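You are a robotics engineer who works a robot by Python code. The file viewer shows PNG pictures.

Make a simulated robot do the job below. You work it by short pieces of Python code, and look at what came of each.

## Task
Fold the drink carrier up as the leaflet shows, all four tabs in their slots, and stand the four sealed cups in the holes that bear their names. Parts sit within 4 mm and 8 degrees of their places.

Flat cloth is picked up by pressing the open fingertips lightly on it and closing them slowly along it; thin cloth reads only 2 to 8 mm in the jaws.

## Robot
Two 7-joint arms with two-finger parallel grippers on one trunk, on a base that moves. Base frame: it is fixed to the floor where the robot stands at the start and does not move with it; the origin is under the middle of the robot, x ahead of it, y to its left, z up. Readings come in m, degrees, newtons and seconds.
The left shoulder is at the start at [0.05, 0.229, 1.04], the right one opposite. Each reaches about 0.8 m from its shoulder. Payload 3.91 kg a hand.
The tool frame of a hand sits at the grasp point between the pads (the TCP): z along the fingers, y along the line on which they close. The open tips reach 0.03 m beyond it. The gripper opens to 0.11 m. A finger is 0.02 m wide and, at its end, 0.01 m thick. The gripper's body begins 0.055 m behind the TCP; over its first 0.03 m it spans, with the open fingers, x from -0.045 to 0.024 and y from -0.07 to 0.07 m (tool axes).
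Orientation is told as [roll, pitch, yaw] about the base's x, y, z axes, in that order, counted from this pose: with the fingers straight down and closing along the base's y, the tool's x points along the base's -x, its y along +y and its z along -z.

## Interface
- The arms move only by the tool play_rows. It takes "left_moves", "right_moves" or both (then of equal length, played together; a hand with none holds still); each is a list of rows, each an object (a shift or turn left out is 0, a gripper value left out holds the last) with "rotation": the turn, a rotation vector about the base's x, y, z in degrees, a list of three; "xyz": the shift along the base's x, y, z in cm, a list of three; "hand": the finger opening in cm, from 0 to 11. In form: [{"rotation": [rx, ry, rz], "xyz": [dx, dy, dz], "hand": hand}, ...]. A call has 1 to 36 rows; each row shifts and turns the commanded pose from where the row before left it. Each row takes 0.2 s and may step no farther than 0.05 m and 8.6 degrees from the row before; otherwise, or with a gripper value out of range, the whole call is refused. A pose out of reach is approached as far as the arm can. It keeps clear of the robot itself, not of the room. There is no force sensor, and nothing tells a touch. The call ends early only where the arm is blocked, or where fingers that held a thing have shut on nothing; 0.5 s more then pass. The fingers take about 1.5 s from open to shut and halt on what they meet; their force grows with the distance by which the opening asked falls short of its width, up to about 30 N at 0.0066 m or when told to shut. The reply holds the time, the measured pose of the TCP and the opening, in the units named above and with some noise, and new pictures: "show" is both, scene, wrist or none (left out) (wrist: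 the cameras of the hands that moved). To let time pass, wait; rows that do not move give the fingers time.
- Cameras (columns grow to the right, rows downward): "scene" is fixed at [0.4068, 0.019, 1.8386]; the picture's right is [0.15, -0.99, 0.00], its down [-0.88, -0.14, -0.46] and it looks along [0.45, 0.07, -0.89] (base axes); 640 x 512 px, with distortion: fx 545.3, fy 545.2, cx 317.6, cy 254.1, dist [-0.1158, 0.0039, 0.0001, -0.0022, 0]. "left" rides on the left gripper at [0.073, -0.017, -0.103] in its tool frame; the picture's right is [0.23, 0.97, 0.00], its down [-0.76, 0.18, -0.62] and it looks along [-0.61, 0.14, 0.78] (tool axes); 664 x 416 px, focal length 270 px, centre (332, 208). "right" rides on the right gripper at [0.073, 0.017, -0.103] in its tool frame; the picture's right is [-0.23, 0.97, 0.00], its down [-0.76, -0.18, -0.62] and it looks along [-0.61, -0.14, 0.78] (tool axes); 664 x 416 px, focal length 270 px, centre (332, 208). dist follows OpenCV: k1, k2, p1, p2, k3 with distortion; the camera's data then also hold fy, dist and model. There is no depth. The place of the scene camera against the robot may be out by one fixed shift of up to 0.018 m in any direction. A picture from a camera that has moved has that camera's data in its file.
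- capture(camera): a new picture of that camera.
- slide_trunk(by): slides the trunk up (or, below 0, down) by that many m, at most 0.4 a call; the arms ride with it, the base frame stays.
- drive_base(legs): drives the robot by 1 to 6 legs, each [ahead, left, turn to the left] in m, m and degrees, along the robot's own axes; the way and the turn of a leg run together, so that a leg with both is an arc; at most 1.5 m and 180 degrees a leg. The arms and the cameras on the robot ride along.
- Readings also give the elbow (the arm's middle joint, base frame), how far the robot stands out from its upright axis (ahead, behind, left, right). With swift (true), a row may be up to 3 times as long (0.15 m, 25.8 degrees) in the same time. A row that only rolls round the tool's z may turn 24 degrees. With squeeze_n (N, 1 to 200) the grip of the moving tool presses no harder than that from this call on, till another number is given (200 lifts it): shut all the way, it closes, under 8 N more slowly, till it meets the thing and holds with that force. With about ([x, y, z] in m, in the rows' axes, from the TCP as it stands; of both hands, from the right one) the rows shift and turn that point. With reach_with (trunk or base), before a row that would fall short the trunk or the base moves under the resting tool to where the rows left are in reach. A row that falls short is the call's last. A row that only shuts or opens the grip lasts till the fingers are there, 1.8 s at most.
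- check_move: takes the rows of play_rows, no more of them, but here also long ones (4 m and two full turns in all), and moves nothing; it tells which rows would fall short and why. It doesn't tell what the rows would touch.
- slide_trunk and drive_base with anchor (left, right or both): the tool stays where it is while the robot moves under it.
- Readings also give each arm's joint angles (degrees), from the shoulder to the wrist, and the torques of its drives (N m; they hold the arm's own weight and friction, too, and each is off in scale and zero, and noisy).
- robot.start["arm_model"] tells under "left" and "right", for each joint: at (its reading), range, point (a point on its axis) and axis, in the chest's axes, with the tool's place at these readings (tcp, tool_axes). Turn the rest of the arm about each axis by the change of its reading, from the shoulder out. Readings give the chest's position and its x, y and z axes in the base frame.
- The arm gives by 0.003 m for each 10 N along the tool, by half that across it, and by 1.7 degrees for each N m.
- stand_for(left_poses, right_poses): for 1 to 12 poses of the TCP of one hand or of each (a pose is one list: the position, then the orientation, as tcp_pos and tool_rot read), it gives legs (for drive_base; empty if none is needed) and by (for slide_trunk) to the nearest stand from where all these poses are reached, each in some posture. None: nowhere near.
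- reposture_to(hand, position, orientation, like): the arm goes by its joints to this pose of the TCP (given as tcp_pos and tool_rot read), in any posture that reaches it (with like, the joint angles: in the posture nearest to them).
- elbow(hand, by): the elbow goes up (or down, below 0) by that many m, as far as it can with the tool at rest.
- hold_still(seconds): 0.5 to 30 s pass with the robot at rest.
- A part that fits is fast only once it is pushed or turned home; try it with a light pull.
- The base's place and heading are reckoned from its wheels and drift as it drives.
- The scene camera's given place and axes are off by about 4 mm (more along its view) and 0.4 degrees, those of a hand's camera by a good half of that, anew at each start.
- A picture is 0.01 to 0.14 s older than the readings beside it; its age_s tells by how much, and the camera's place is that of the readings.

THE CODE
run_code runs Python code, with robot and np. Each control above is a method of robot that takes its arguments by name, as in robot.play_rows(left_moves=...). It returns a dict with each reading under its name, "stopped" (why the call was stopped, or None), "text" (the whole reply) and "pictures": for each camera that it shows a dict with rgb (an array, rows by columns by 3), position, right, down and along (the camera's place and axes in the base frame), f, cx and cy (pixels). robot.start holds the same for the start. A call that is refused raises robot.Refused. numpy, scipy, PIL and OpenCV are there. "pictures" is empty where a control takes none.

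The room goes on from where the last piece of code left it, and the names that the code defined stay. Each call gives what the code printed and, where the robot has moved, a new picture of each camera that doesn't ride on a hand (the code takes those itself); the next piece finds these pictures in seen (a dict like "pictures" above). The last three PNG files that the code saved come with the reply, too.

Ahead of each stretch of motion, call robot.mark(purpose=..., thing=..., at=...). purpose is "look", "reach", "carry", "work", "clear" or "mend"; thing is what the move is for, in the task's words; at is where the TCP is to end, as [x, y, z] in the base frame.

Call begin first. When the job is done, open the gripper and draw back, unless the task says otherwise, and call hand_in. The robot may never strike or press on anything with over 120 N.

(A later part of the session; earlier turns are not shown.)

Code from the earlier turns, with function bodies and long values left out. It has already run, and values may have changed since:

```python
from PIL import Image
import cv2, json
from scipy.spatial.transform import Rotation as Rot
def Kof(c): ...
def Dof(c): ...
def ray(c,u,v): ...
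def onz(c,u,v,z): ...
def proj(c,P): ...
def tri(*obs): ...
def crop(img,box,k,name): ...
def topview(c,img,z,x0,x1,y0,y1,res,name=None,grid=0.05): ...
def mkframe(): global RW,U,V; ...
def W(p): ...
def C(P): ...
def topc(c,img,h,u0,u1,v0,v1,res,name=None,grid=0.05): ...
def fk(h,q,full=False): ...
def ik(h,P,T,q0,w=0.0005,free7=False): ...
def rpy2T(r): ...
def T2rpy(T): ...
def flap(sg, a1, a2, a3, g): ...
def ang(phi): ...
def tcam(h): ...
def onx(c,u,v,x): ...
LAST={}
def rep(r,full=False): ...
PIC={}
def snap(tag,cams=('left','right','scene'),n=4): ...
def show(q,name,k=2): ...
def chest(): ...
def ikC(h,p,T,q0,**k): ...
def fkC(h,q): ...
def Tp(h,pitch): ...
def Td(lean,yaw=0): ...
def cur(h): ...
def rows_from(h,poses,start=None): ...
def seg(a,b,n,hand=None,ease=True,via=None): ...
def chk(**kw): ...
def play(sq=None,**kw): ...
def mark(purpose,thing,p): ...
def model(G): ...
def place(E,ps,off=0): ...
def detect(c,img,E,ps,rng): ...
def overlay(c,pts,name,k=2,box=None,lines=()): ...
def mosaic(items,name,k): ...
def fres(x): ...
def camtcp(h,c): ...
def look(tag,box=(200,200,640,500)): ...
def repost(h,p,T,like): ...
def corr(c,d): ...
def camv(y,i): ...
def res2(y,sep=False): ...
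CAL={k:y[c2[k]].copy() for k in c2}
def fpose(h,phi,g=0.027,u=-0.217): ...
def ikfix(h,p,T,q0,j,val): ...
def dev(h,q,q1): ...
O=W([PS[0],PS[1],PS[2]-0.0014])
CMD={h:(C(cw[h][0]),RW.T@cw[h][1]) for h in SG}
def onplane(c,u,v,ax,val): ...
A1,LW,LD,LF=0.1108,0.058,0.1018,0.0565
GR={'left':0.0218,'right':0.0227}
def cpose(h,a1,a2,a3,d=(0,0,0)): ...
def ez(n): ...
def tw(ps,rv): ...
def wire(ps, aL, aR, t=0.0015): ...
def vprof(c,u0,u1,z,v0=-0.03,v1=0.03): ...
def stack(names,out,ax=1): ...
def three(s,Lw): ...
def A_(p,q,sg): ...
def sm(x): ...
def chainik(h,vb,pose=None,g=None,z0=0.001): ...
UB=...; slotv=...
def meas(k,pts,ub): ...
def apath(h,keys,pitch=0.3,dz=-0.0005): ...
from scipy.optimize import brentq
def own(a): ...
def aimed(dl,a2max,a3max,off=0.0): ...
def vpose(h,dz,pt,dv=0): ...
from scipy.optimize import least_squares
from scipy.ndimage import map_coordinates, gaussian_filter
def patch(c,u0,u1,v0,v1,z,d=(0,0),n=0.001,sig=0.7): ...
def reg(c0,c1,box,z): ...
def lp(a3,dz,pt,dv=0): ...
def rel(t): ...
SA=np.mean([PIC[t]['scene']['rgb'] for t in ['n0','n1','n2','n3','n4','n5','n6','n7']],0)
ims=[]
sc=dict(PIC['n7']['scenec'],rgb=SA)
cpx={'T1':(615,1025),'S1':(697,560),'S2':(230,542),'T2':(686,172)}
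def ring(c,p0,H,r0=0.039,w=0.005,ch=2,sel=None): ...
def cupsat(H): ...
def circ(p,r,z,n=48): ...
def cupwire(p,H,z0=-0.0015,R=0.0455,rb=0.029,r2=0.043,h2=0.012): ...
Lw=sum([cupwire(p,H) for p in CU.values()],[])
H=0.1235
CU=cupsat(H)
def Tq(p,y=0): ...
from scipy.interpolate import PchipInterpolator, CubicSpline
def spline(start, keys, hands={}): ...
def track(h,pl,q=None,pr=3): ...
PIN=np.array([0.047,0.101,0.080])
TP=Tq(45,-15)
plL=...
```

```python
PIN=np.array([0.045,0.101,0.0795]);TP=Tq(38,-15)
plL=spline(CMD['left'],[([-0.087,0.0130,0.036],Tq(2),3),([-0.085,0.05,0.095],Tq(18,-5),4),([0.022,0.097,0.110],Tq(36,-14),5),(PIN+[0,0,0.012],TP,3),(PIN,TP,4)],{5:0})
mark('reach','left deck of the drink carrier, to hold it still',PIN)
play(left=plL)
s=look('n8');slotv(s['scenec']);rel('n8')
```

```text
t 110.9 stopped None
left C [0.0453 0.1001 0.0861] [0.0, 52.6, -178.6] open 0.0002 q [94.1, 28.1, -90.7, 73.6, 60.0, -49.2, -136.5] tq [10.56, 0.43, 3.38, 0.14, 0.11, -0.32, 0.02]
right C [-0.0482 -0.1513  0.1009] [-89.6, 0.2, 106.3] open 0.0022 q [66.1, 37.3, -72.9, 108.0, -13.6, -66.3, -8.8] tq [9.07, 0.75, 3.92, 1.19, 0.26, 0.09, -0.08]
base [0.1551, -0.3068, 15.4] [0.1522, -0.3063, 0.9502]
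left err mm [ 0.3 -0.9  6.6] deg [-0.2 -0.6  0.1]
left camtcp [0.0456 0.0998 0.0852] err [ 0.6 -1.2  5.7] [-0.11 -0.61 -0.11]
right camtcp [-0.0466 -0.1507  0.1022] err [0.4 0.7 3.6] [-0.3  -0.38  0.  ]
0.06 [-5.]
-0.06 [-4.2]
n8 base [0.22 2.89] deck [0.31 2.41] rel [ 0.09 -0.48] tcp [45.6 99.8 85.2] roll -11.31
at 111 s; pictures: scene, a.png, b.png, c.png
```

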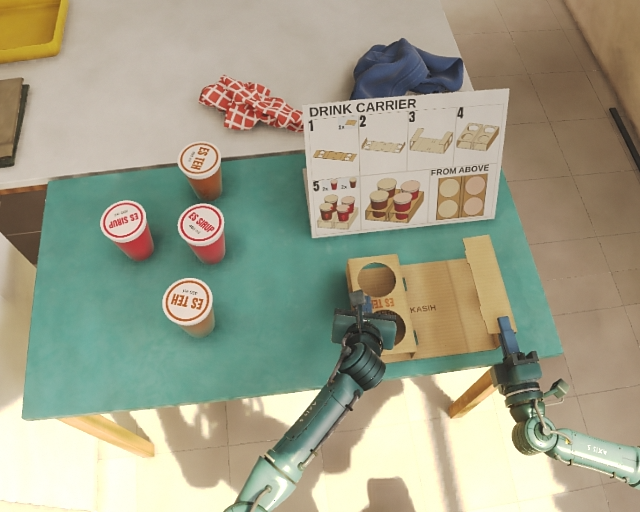

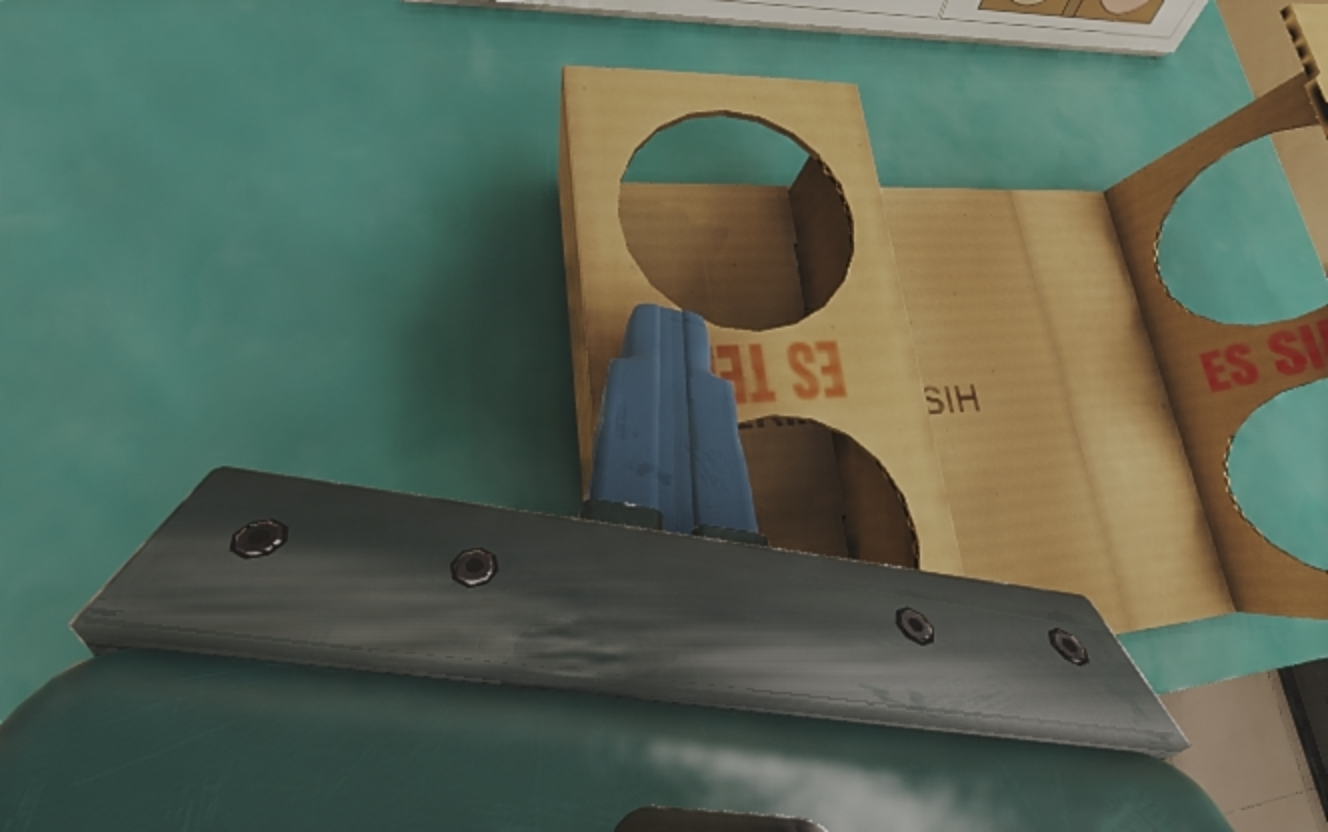

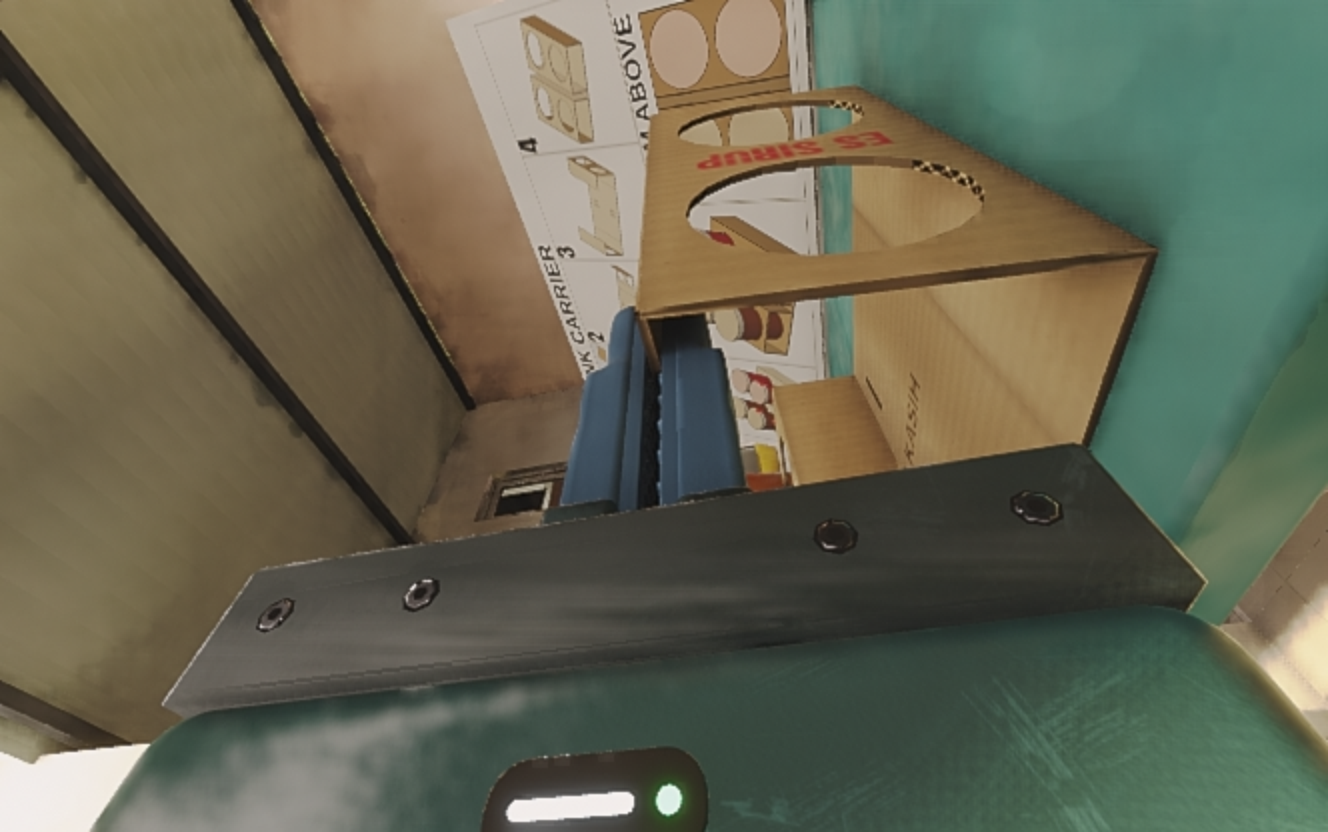

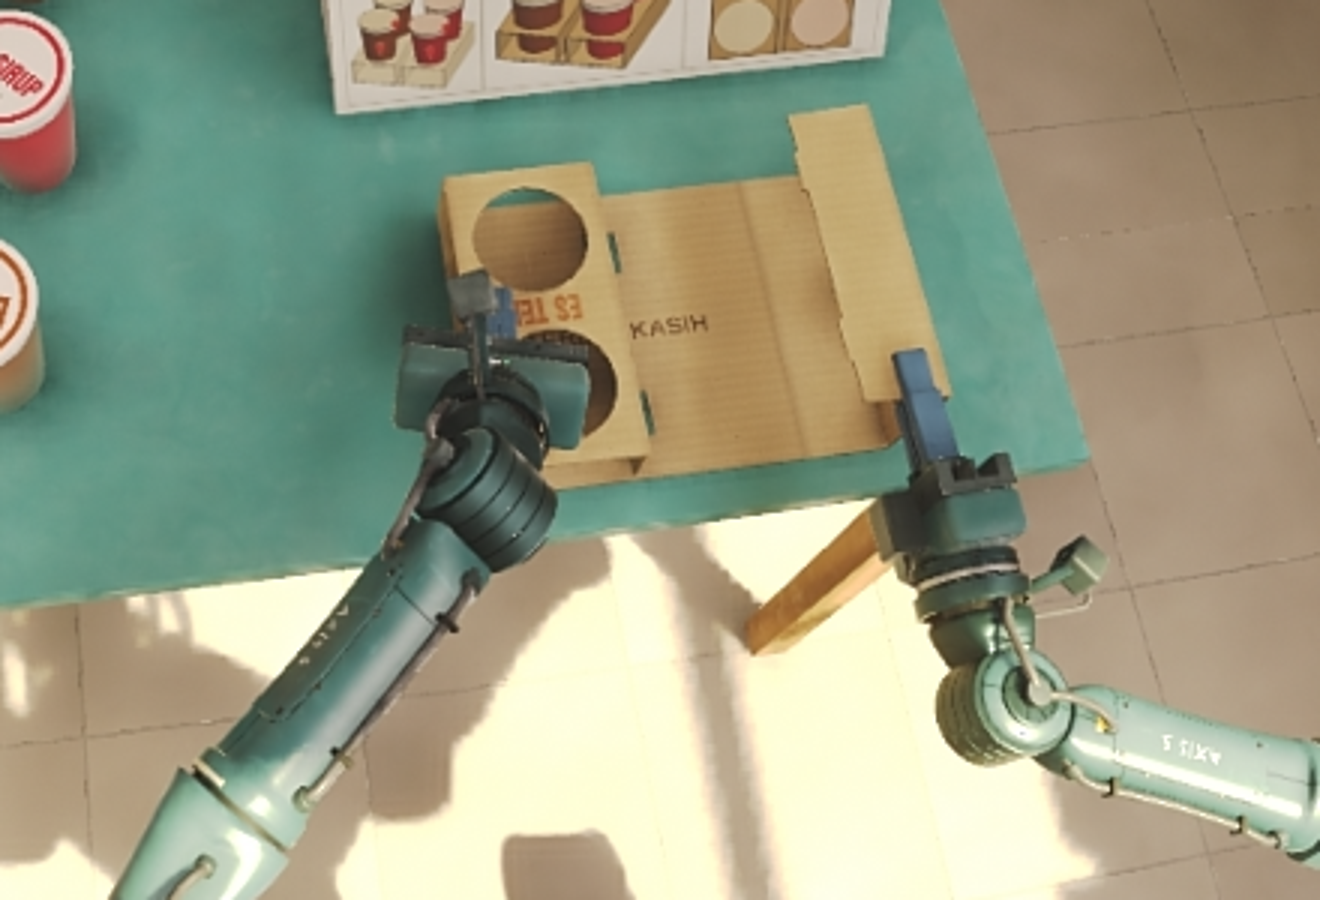

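```python
print(reg(PIC['p27']['scenec'],PIC['n8']['scenec'],(0.045,0.075,-0.068,-0.008),0.0015))
VB=0.0035
K=[(0.8,85.2,94.3),(28,95,102),tuple(aimed(25,95,103)),tuple(aimed(8,95,103)),(87.6,90,90.3)]
tt=np.array([0,8,14,18,22]);f=PchipInterpolator(np.r_[-1,tt,tt[-1]+1],np.array([K[0]]+K+[K[-1]]))
plR=[tw(cpose('right',*f(i),(0,VB,-0.0005 if i>1 else -0.002)),[0,0.3,0]) for i in range(1,23)]
rows=rows_from('right',plR);print([round(np.linalg.norm(r['rotation']),1) for r in rows],[round(np.linalg.norm(r['xyz']),1) for r in rows])
try: chk(right=plR)
except Exception as e: print(e)
```

```text
[0.6921 4.2929]
[np.float64(1.9), np.float64(4.0), np.float64(5.9), np.float64(7.0), np.float64(7.5), np.float64(7.3), np.float64(6.5), np.float64(5.0), np.float64(3.7), np.float64(3.3), np.float64(3.1), np.float64(3.1), np.float64(3.2), np.float64(3.5), np.float64(4.3), np.float64(4.9), np.float64(4.5), np.float64(3.2), np.float64(2.2), np.float64(1.9), np.float64(1.3), np.float64(0.5)] [np.float64(0.4), np.float64(0.6), np.float64(0.8), np.float64(1.0), np.float64(1.0), np.float64(1.0), np.float64(0.9), np.float64(0.8), np.float64(0.7), np.float64(0.7), np.float64(0.8), np.float64(0.8), np.float64(0.8), np.float64(0.9), np.float64(1.1), np.float64(1.3), np.float64(1.2), np.float64(0.8), np.float64(0.5), np.float64(0.4), np.float64(0.3), np.float64(0.1)]
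every row is in reach
at 111 s; pictures: scene
```

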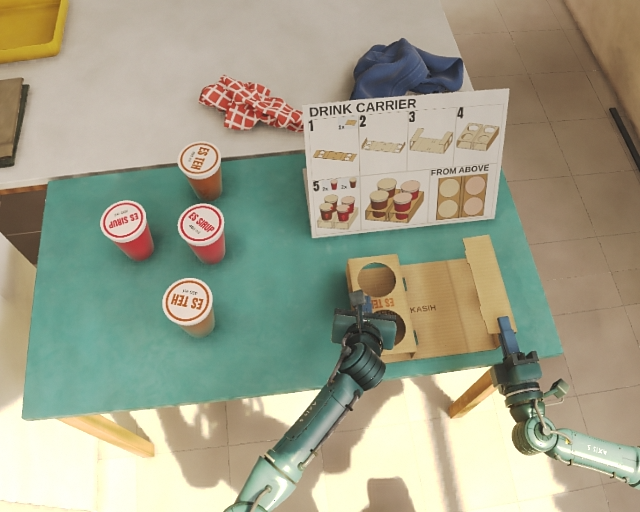

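```python
VB=0.0036
plR=[tw(cpose('right',*f(i),(0,VB,-0.0005 if i>1 else -0.002)),[0,0.3,0]) for i in range(1,23)]
mark('work','right side of the drink carrier: fold it over',plR[-1][0])
play(right=plR)
def rightview(s,vb):
    p,T=camtcp('right',s['right']);aR=chainik('right',vb,(p,T),z0=0);tip=p-T[:,0]*(0.0595-GR['right'])
    print('aR',aR.round(2),'tip',(tip*1000).round(2),'roll',np.degrees(np.arctan2(T[1,0],T[2,0])).round(2),'pitch',np.degrees(np.arcsin(-T[2,2])).round(2),'yaw',np.degrees(np.arctan2(T[1,2],T[0,2])).round(2))
    p,T=cur('right');print('tip by reading',((p-T[:,0]*(0.0595-GR['right']))*1000).round(2))
    Lw=wire(np.array([UB-0.0005,vb,0.0,0,0,0]),[90.5,89.5,90.5],aR)
    overlay(s['rightc'],[],'a.png',4,(230,20,620,260),Lw);overlay(s['leftc'],[],'b.png',4,(270,20,664,330),Lw);overlay(s['scenec'],[],'c.png',7,(330,230,510,380),Lw)
s=look('n9');rightview(s,VB)
print(reg(PIC['n8']['scenec'],s['scenec'],(0.05,0.071,0.025,0.07),0.0595))
```

```text
t 115.7 stopped None
left C [0.0456 0.1002 0.086 ] [0.1, 52.7, -178.6] open 0.0002 q [94.1, 28.1, -90.7, 73.7, 59.9, -49.1, -136.4] tq [10.38, -0.05, 3.19, -0.16, 0.17, -0.4, 0.0]
right C [-0.0467 -0.0067  0.0382] [-79.1, 87.9, 116.9] open 0.0022 q [82.6, 11.4, -104.2, 89.9, -9.8, -80.2, -72.3] tq [12.98, -1.35, 5.26, 1.03, -0.88, -0.05, -0.21]
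base [0.1551, -0.3068, 15.4] [0.1526, -0.3062, 0.95]
right err mm [ 0.3  0.7 -1.7] deg [-0.   0.1 -0.3]
left camtcp [0.0459 0.0999 0.0851] err [ 0.9 -1.1  5.6] [-0.15 -0.68 -0.1 ]
right camtcp [-0.0461 -0.0073  0.0412] err [0.9 0.1 1.4] [-0.29  0.11 -0.23]
aR [87.61 89.04 91.53] tip [-46.32  -6.11   4.43] roll -1.81 pitch 0.41 yaw -0.23
tip by reading [-46.95  -5.33   1.4 ]
[-0.3586 -0.2347]
at 116 s; pictures: scene, a.png, b.png, c.png
```

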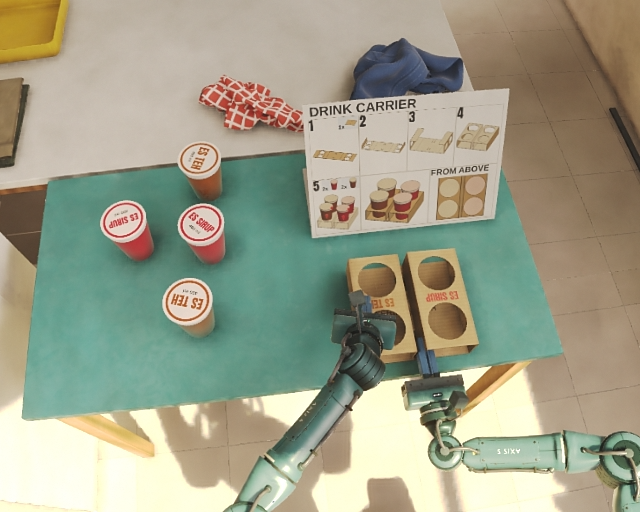

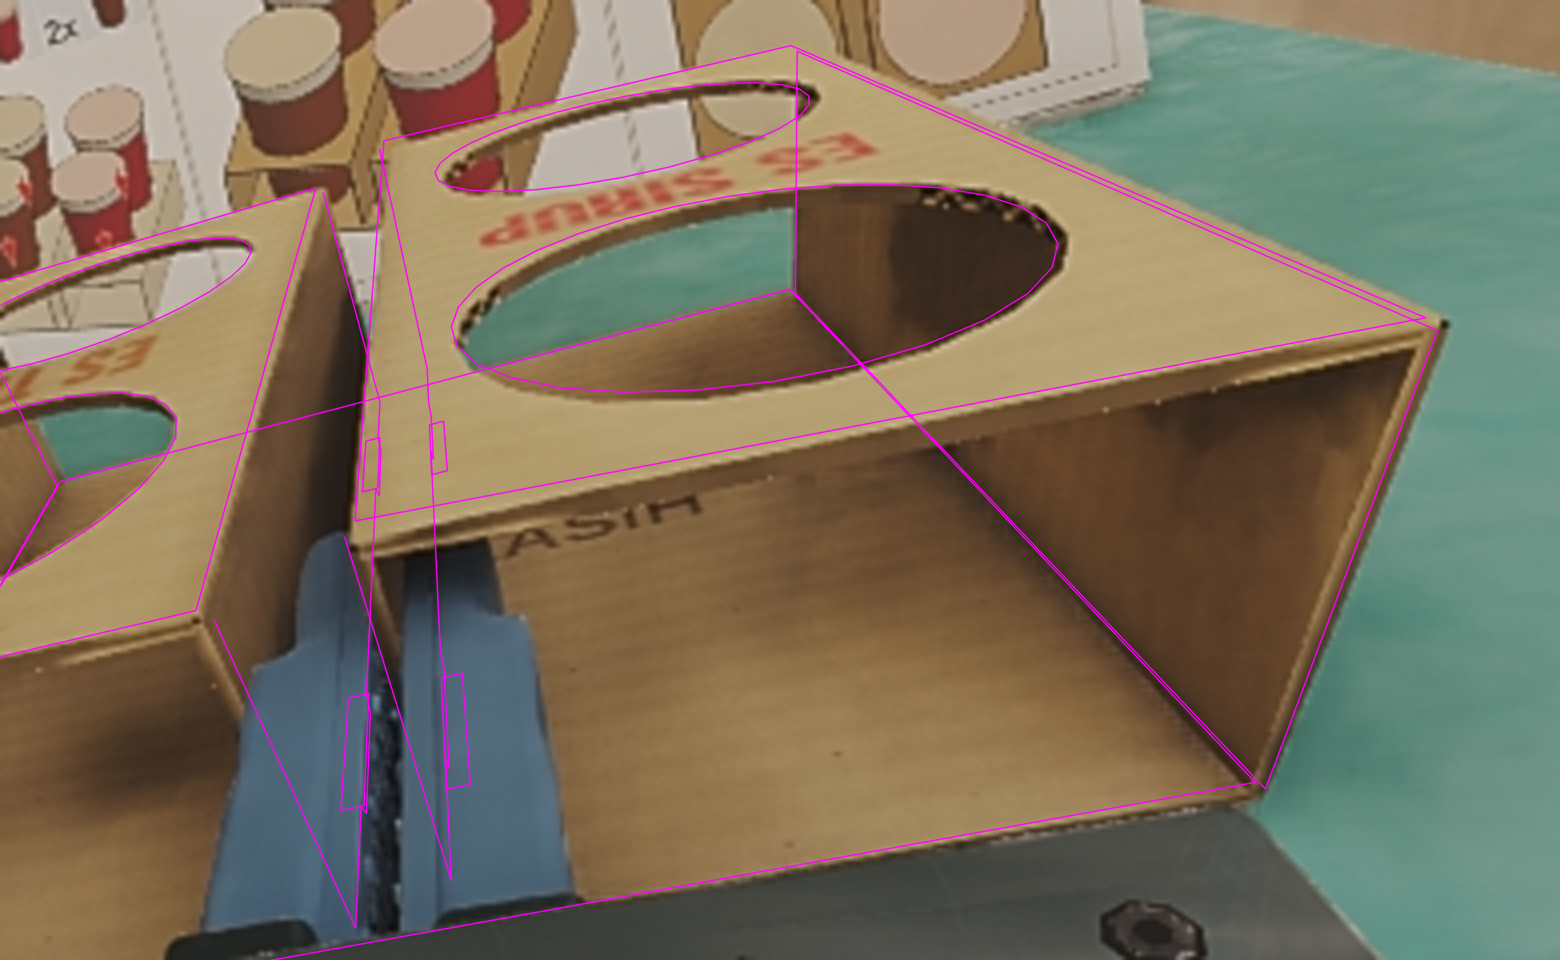

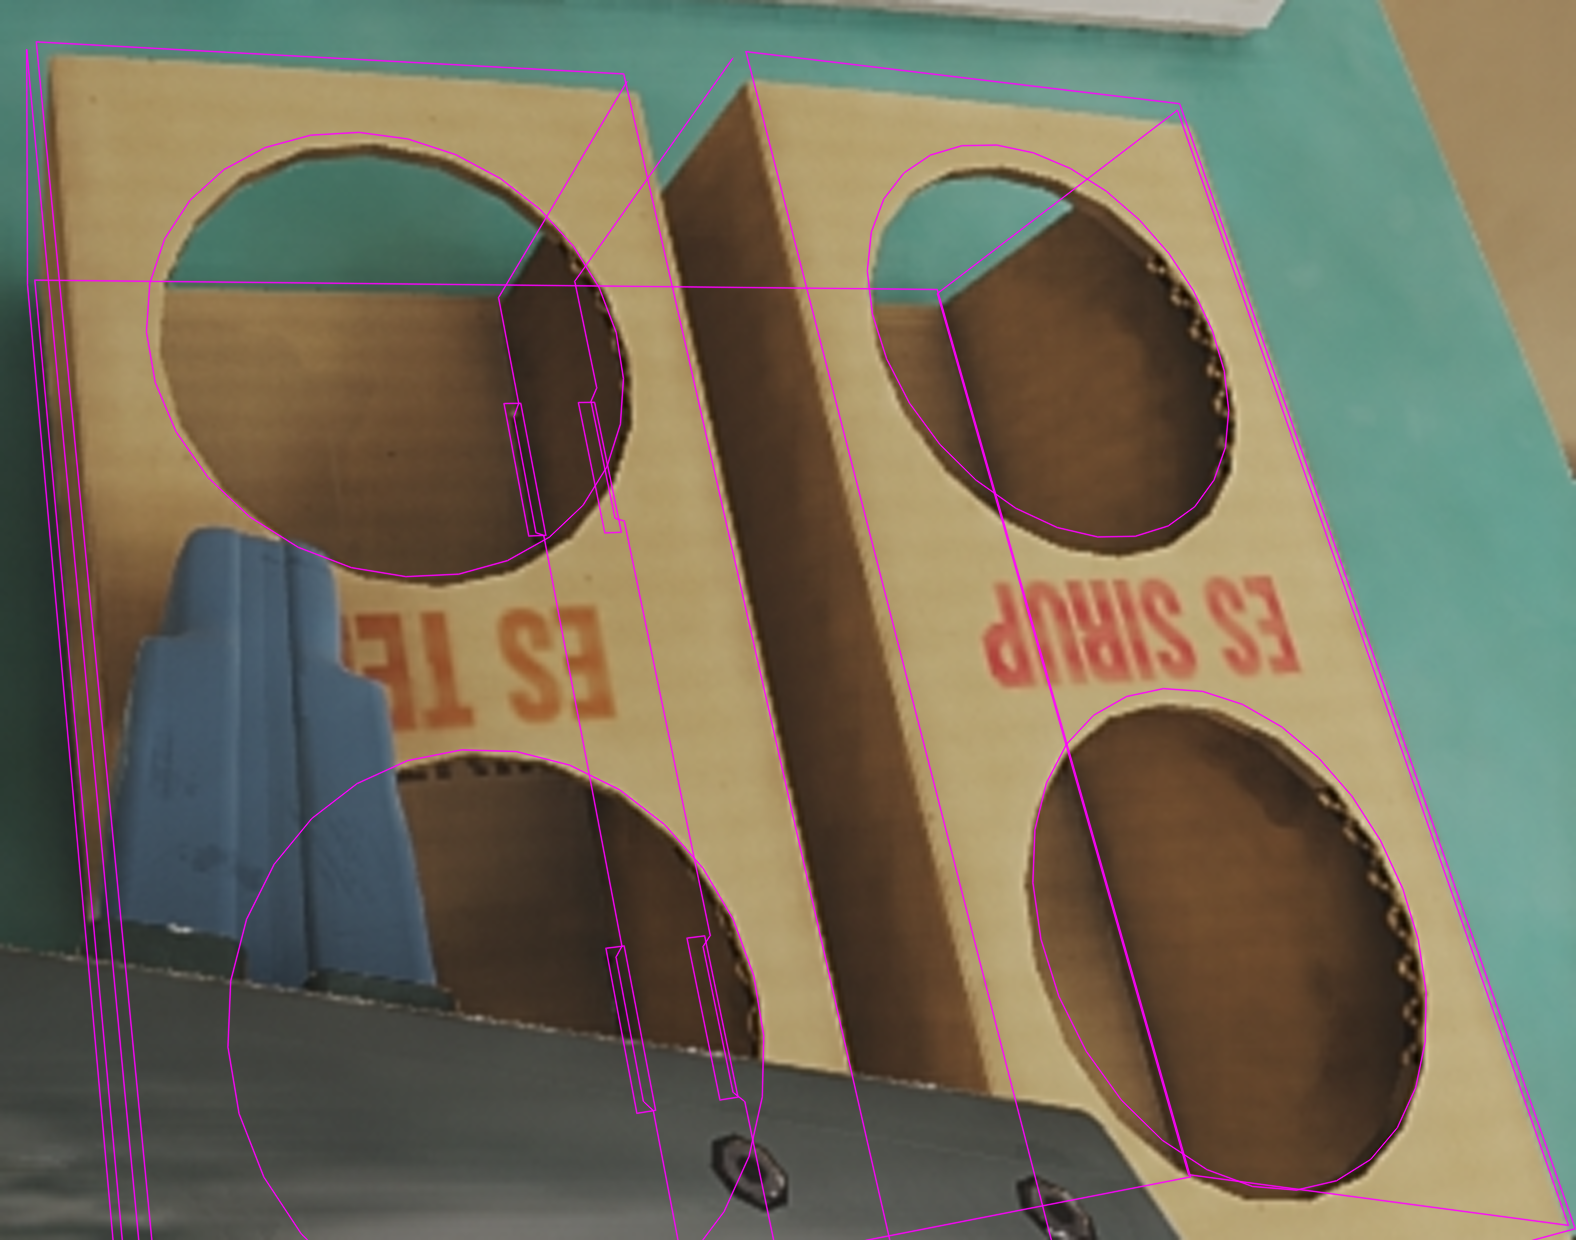

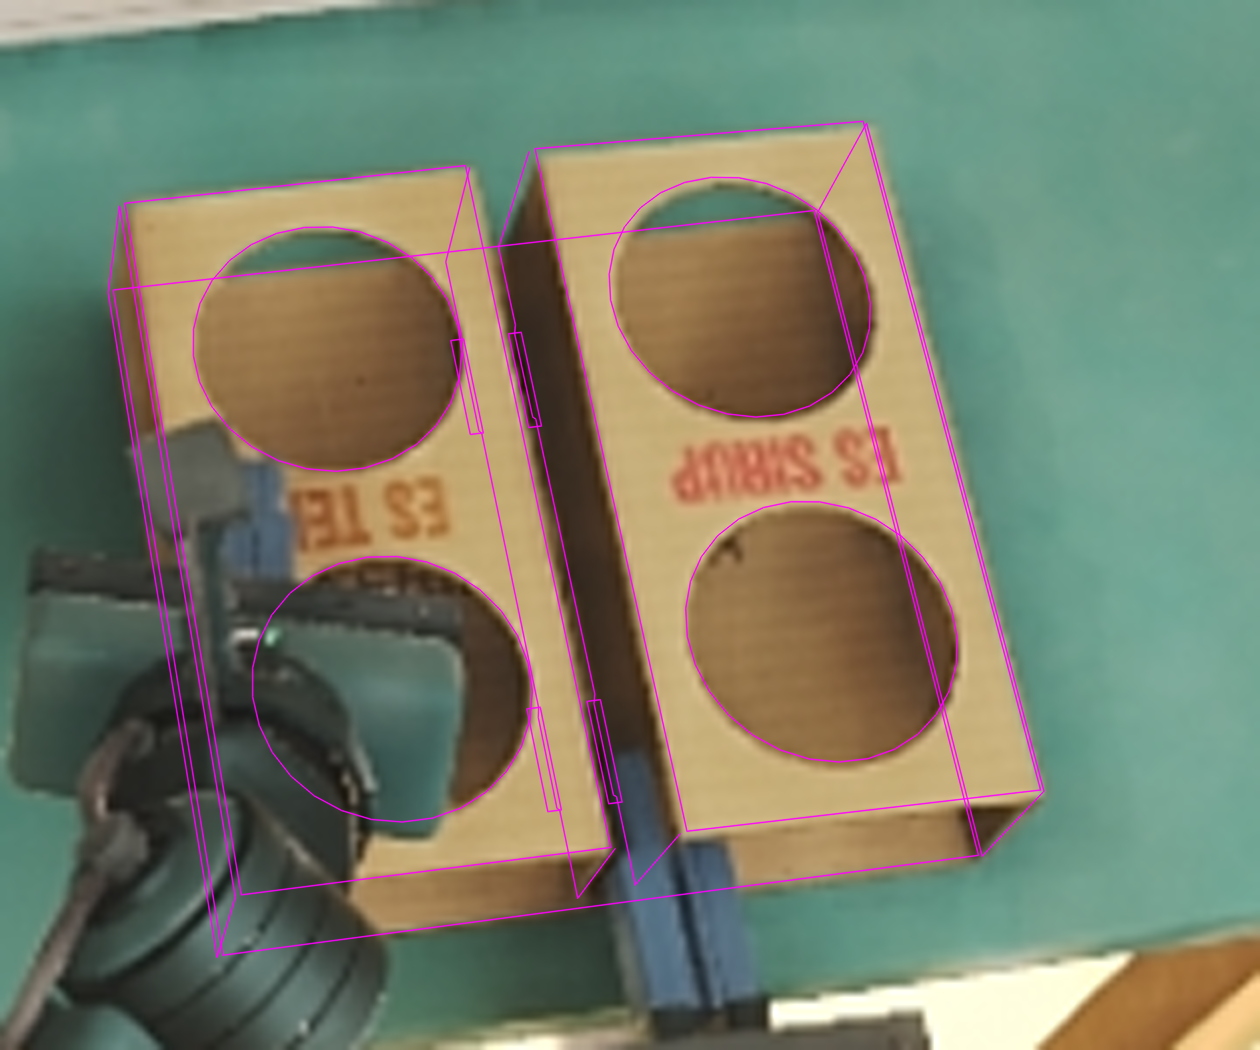

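```python
s=PIC['n9'];ims=[]
pts={'right':[(230+357/4,20+548/4),(230+1445/4,20+323/4),(230+1257/4,20+792/4),(230+197/4,20+620/4)],'left':[(50+1178/4,20+565/4),(50+65/4,20+332/4),(50+243/4,20+792/4),(50+243/4,20+792/4)]}
rowsI=[]
for h,t in(('right','n9'),('left','n5')):
    ims=[]
    for x,y in pts[h]:
        x0,y0=int(x)-10,int(y)-10;print(h,x0,y0)
        im=cv2.resize(np.clip(PIC[t][h]['rgb'][y0:y0+20,x0:x0+20]*1.4,0,255).astype(np.uint8),None,fx=20,fy=20,interpolation=cv2.INTER_CUBIC);ims.append(im)
    rowsI.append(np.concatenate(ims,1))
Image.fromarray(np.concatenate(rowsI,0)).save('a.png')
```

```text
right 309 147
right 581 90
right 534 208
right 269 165
left 334 151
left 56 93
left 100 208
left 100 208
at 116 s; pictures: a.png
```

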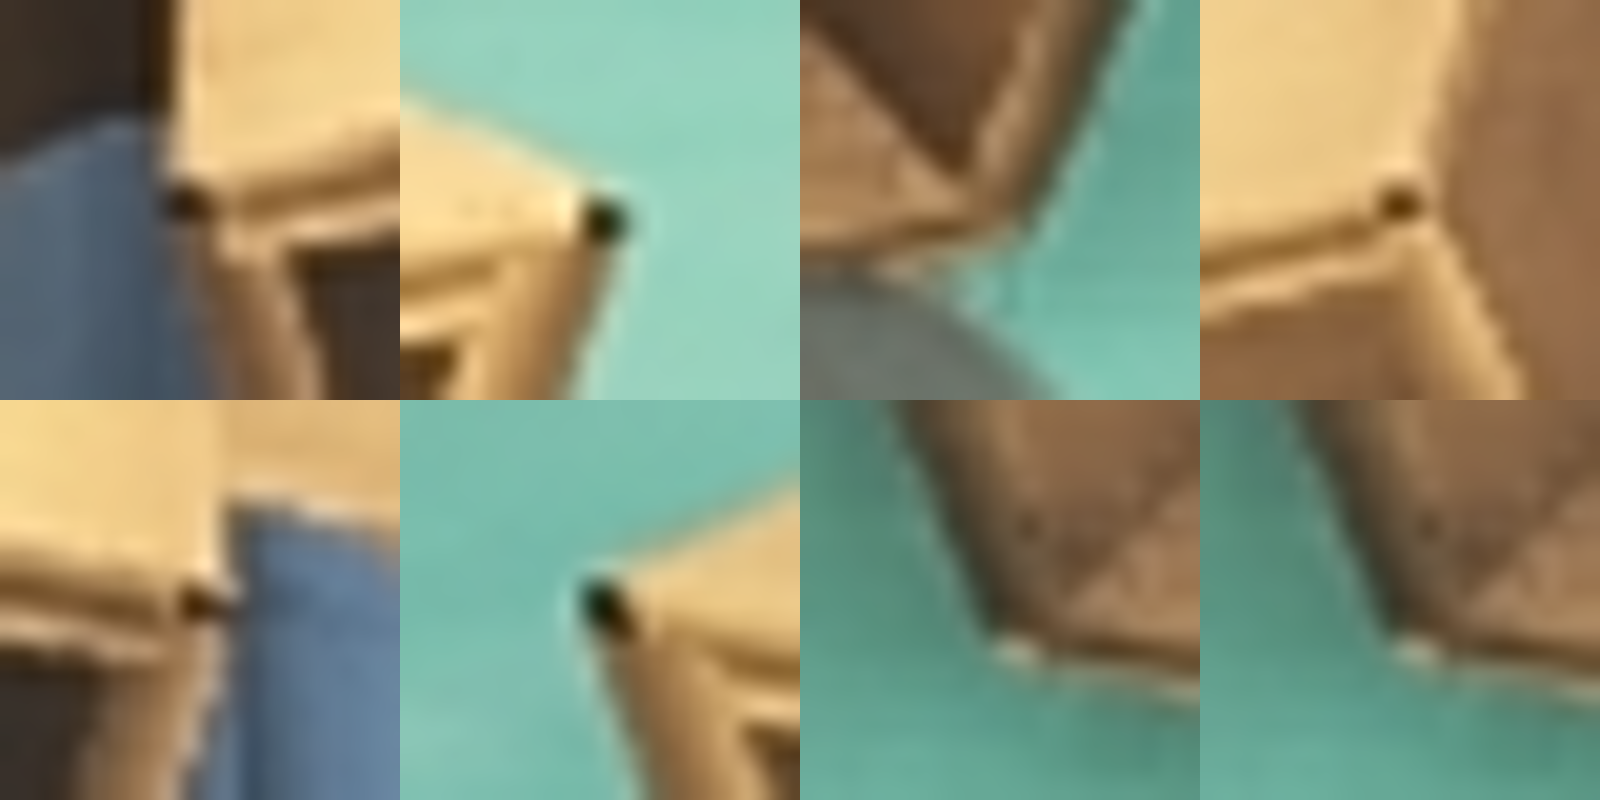

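```python
def onu(c,x,y,u):
    o,d=ray(c,x,y);o=C(o);d=RW.T@d;return o+d*(u-o[0])/d[0]
PX={'right':[(309+188/20,147+203/20),(581+203/20,90+220/20),(534+228/20,208+238/20),(269+200/20,165+203/20)],'left':[(334+203/20,151+205/20),(56+203/20,93+203/20),(100+185/20,208+240/20)]}
for h,t in(('right','n9'),('left','n5')):
    c=PIC[t][h+'c'];p,T=camtcp(h,PIC[t][h])
    u=brentq(lambda u:np.linalg.norm(onu(c,PX[h][0][0]-.5,PX[h][0][1]-.5,u)-onu(c,PX[h][1][0]-.5,PX[h][1][1]-.5,u))-(LD+0.0015),-0.06,-0.03)
    P=np.array([onu(c,x-.5,y-.5,u) for x,y in PX[h]]);print(h,round(u,4),(P*1000).round(2),'tcp',(p*1000).round(2))
    tip=P[0]-0.0602*T[:,0];print(' tip',(tip*1000).round(2),'c1-tip',((P[2]-tip)*1000).round(2),'wall',np.linalg.norm(P[1]-P[2]).round(4),'deck tilt',np.degrees(np.arcsin((P[0,2]-P[1,2])/LD)).round(2))
```

```text
right -0.047 [[ -47.01   -7.26   63.01]
 [ -47.01 -110.48   59.08]
 [ -47.01 -107.58   -0.4 ]
 [ -47.01   12.07   59.  ]] tcp [-46.06  -7.27  41.21]
 tip [-47.44  -5.35   2.84] c1-tip [   0.43 -102.22   -3.24] wall 0.0596 deck tilt 2.21
left -0.0456 [[-45.61  10.72  57.19]
 [-45.61 114.02  57.75]
 [-45.61 115.8   -1.24]] tcp [-47.17  11.63  36.34]
 tip [-47.27  11.12  -2.99] c1-tip [  1.66 104.68   1.75] wall 0.059 deck tilt -0.31
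at 116 s; pictures: none, as the robot has not moved
```

```python
VB=0.0049
def rp(a1,a3,dz,pt,dv=0): return tw(cpose('right',a1,90,a3,(0,VB+dv,dz)),[0,pt,0])
m1=rp(87.7,90,-0.0005,0.3);m2=rp(90,90,-0.0005,0.3);g=rp(90,90,-0.004,0.7)
mark('work','right tabs into their slots',g[0])
play(right=seg(CMD['right'],m1,2)+seg(m1,m2,3,ease=False)+seg(m2,g,2))
s=look('n10');rightview(s,0.0043)
```

```text
t 117.2 stopped None
left C [0.0451 0.1002 0.086 ] [0.0, 52.7, -178.6] open 0.0002 q [94.0, 28.1, -90.7, 73.7, 59.9, -49.1, -136.4] tq [10.86, -0.63, 3.47, -0.22, 0.17, -0.24, -0.01]
right C [-0.046  -0.0046  0.0373] [-25.4, 89.7, 170.7] open 0.0022 q [82.5, 10.7, -104.8, 89.1, -9.8, -80.1, -73.5] tq [9.56, -1.22, 3.26, 0.51, 0.0, 0.63, -0.23]
base [0.1551, -0.3069, 15.4] [0.1521, -0.3065, 0.9502]
right err mm [ 1.  -0.2  5.2] deg [ 0.1 -0.4 -0.2]
left camtcp [0.0455 0.0999 0.0851] err [ 0.5 -1.1  5.6] [-0.11 -0.69 -0.08]
right camtcp [-0.0463 -0.0046  0.0365] err [ 0.7 -0.2  4.4] [ 0.11 -0.31 -0.29]
aR [90.11 89.21 90.57] tip [-46.58  -4.48  -0.29] roll -0.11 pitch 0.39 yaw -0.29
tip by reading [-46.16  -4.49   0.48]
at 117 s; pictures: scene, a.png, b.png, c.png
```

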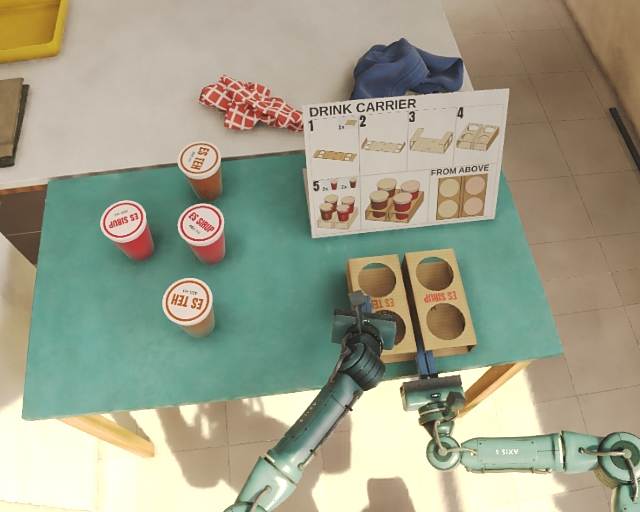

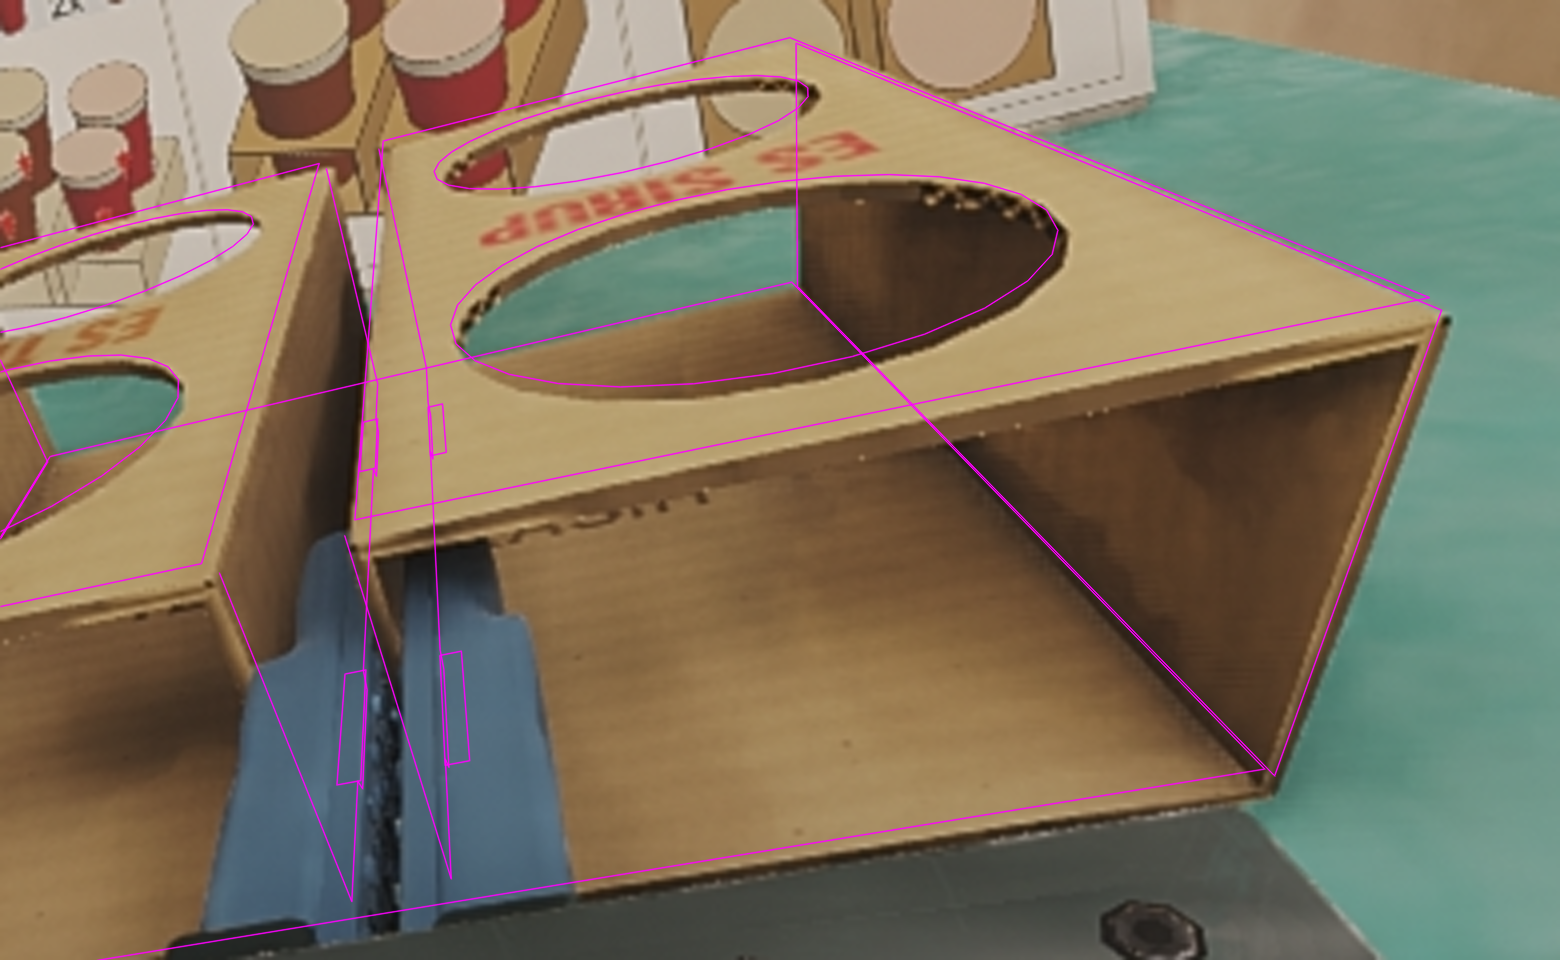

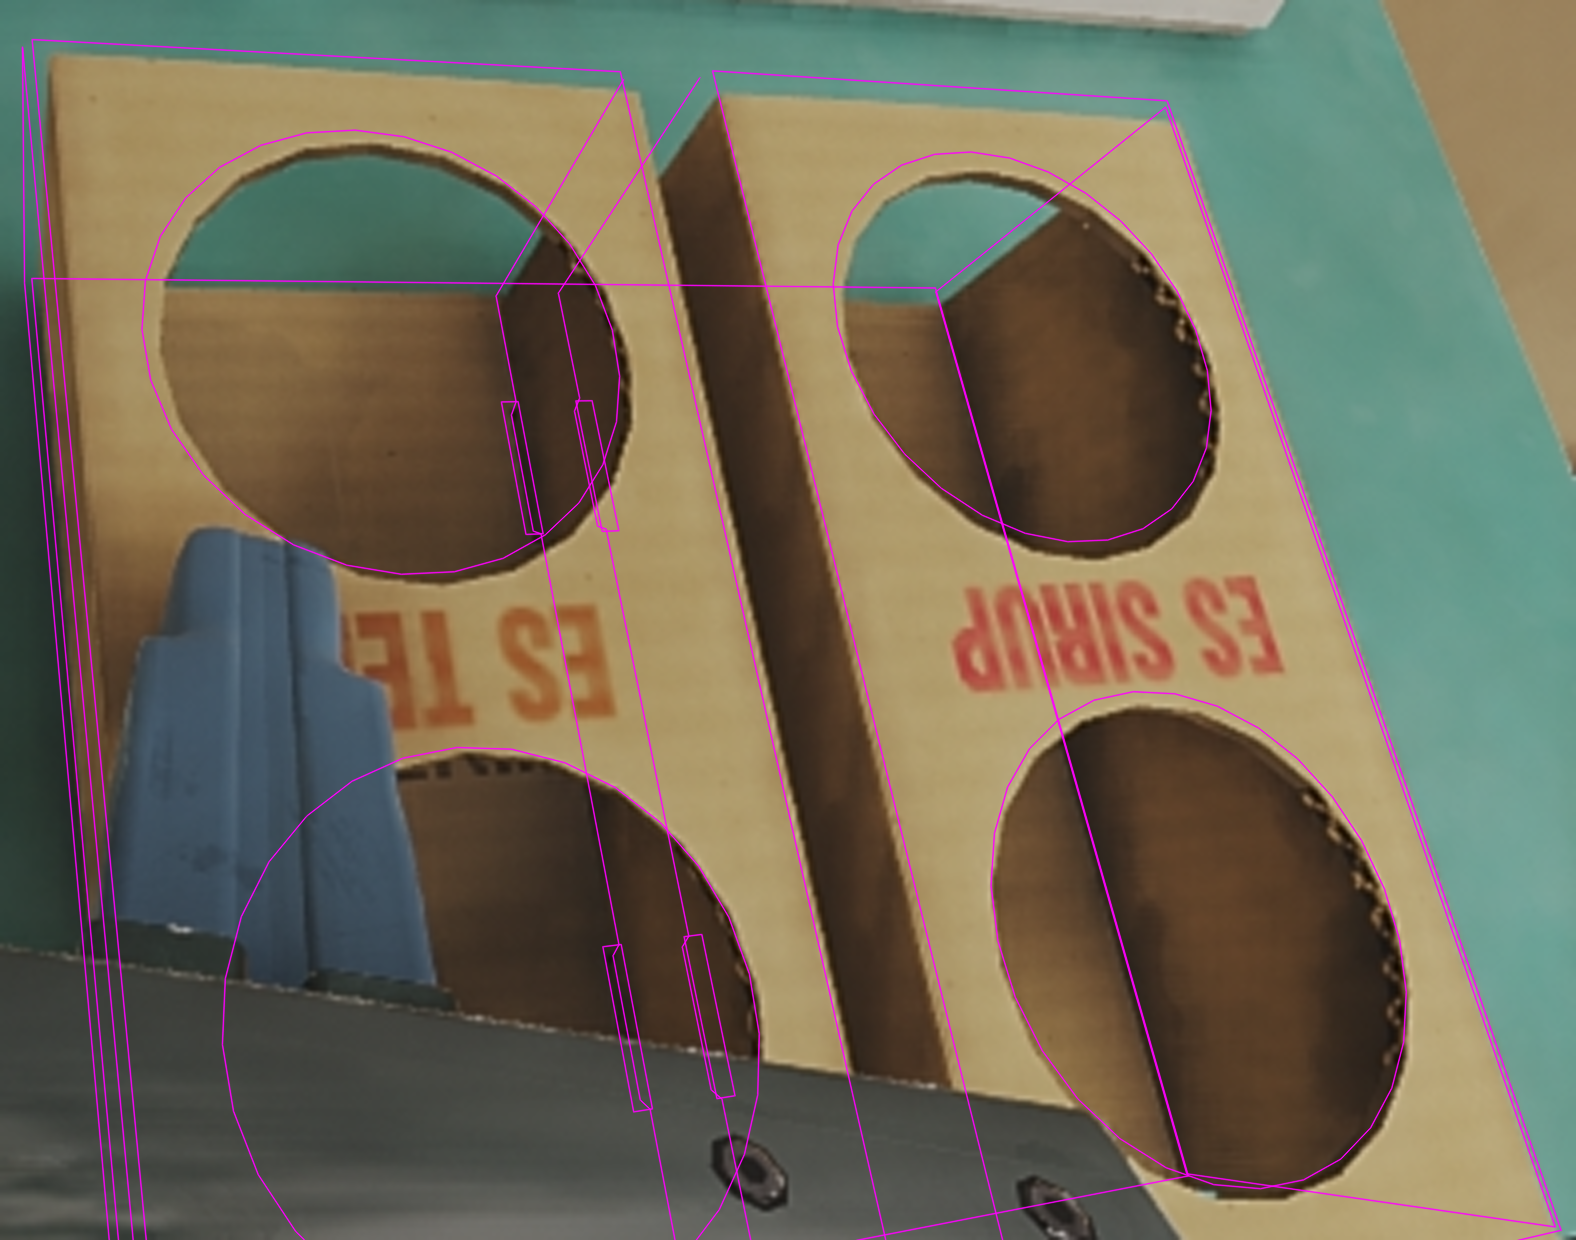

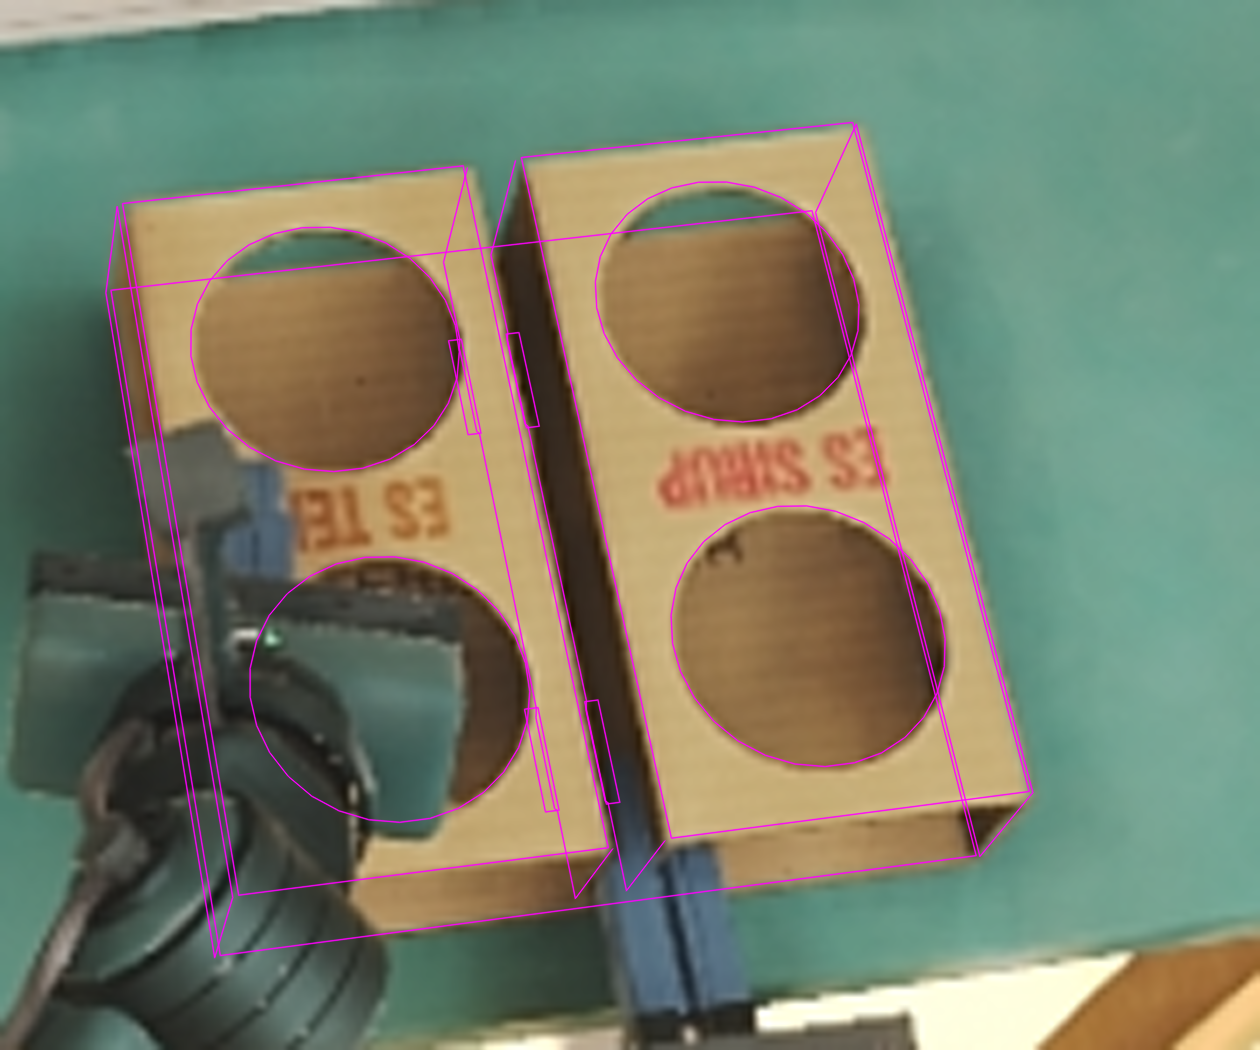

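```python
def dot(img,x,y,w=3):
    g=img[...,0].astype(float);xs,ys=np.meshgrid(np.arange(x-w,x+w,0.05),np.arange(y-w,y+w,0.05))
    a=map_coordinates(gaussian_filter(g,0.5)-gaussian_filter(g,1.6),[ys,xs],order=3);i=np.unravel_index(a.argmin(),a.shape);return xs[i],ys[i]
def corners(t,guess):
    c=PIC[t]['rightc'];px=[dot(c['rgb'],*g_) for g_ in guess]
    u=brentq(lambda u:np.linalg.norm(onu(c,*px[0],u)-onu(c,*px[1],u))-(LD+0.0015),-0.06,-0.03)
    print(t,np.round(px,1).tolist());print((np.array([onu(c,*q,u) for q in px])*1000).round(2))
corners('n10',[(318,156.6),(591,100),(281.5,165.3)])
print((onu(PIC['n10']['rightc'],230+1276/4-.5,20+798/4-.5,-0.047)*1000).round(2))
```

```text
n10 [[317.9, 156.8], [591.1, 99.8], [281.8, 165.7]]
[[ -47.49   -3.89   58.36]
 [ -47.49 -107.19   57.72]
 [ -47.49   12.3    57.77]]
[ -47.   -108.05   -2.64]
at 117 s; pictures: none, as the robot has not moved
```

```python
g=rp(90,90,-0.013,2.0,-0.0003);up=rp(90,90,0.002,0.3,-0.0003)
mark('work','right tabs: press home and check with a light pull',up[0])
play(right=seg(CMD['right'],g,3)+[g])
s=look('n11');corners('n11',[(318,156.6),(591,100),(281.5,165.3)])
play(right=seg(g,up,5))
s=look('n12');corners('n12',[(318,156.6),(590,102),(281.5,168)]);rightview(s,0.0043)
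```

```text
t 118.1 stopped None
left C [0.0432 0.1005 0.0855] [0.0, 52.7, -178.6] open 0.0002 q [93.8, 28.1, -90.8, 73.6, 59.6, -48.9, -136.2] tq [10.23, -0.53, 3.21, 0.2, 0.16, -0.41, 0.01]
right C [-0.047  -0.004   0.0353] [-4.3, 89.6, -168.2] open 0.0022 q [82.7, 10.5, -105.5, 88.8, -9.6, -79.9, -72.9] tq [3.29, 0.03, -0.77, 0.65, 2.77, 1.17, -0.16]
base [0.1551, -0.3068, 15.4] [0.1517, -0.3068, 0.9504]
right err mm [ 0.   0.7 12.2] deg [ 0.  -1.6 -0.2]
left camtcp [0.0439 0.1003 0.0857] err [-1.1 -0.7  6.2] [-0.07 -0.73  0.16]
right camtcp [-0.0467 -0.0041  0.0354] err [ 0.3  0.6 12.3] [ 0.06 -1.62 -0.17]
n11 [[317.6, 156.8], [591.3, 98.8], [281.6, 164.0]]
[[ -47.72   -3.28   57.21]
 [ -47.72 -106.58   57.16]
 [ -47.72   12.61   57.41]]
t 119.5 stopped None
left C [0.0459 0.1001 0.0862] [0.1, 52.8, -178.6] open 0.0002 q [93.9, 28.1, -90.7, 73.7, 59.6, -49.0, -136.2] tq [9.5, -0.65, 2.94, 0.07, 0.34, -0.5, 0.01]
right C [-0.0469 -0.0055  0.0375] [-8.1, 89.6, -171.7] open 0.0022 q [83.0, 10.8, -105.4, 89.5, -9.5, -80.3, -73.1] tq [14.35, -0.2, 6.42, 1.13, -1.19, -0.24, -0.11]
base [0.1551, -0.3068, 15.4] [0.153, -0.3064, 0.9505]
right err mm [ 0.1 -0.8 -0.6] deg [0.1 0.1 0.1]
left camtcp [0.0445 0.1    0.0854] err [-0.5 -1.   5.9] [ 0.   -0.79 -0.04]
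right camtcp [-0.0469 -0.0051  0.0378] err [ 0.1 -0.4 -0.3] [-0.06  0.15 -0.15]
n12 [[317.8, 156.9], [591.3, 99.3], [280.7, 165.5]]
[[ -47.92   -4.31   59.49]
 [ -47.92 -107.61   59.5 ]
 [ -47.92   12.27   59.06]]
aR [89.64 88.97 91.44] tip [-47.22  -5.15   0.95] roll 0.06 pitch 0.45 yaw -0.15
tip by reading [-47.12  -5.42   0.68]
at 119 s; pictures: scene, a.png, b.png, c.png
```

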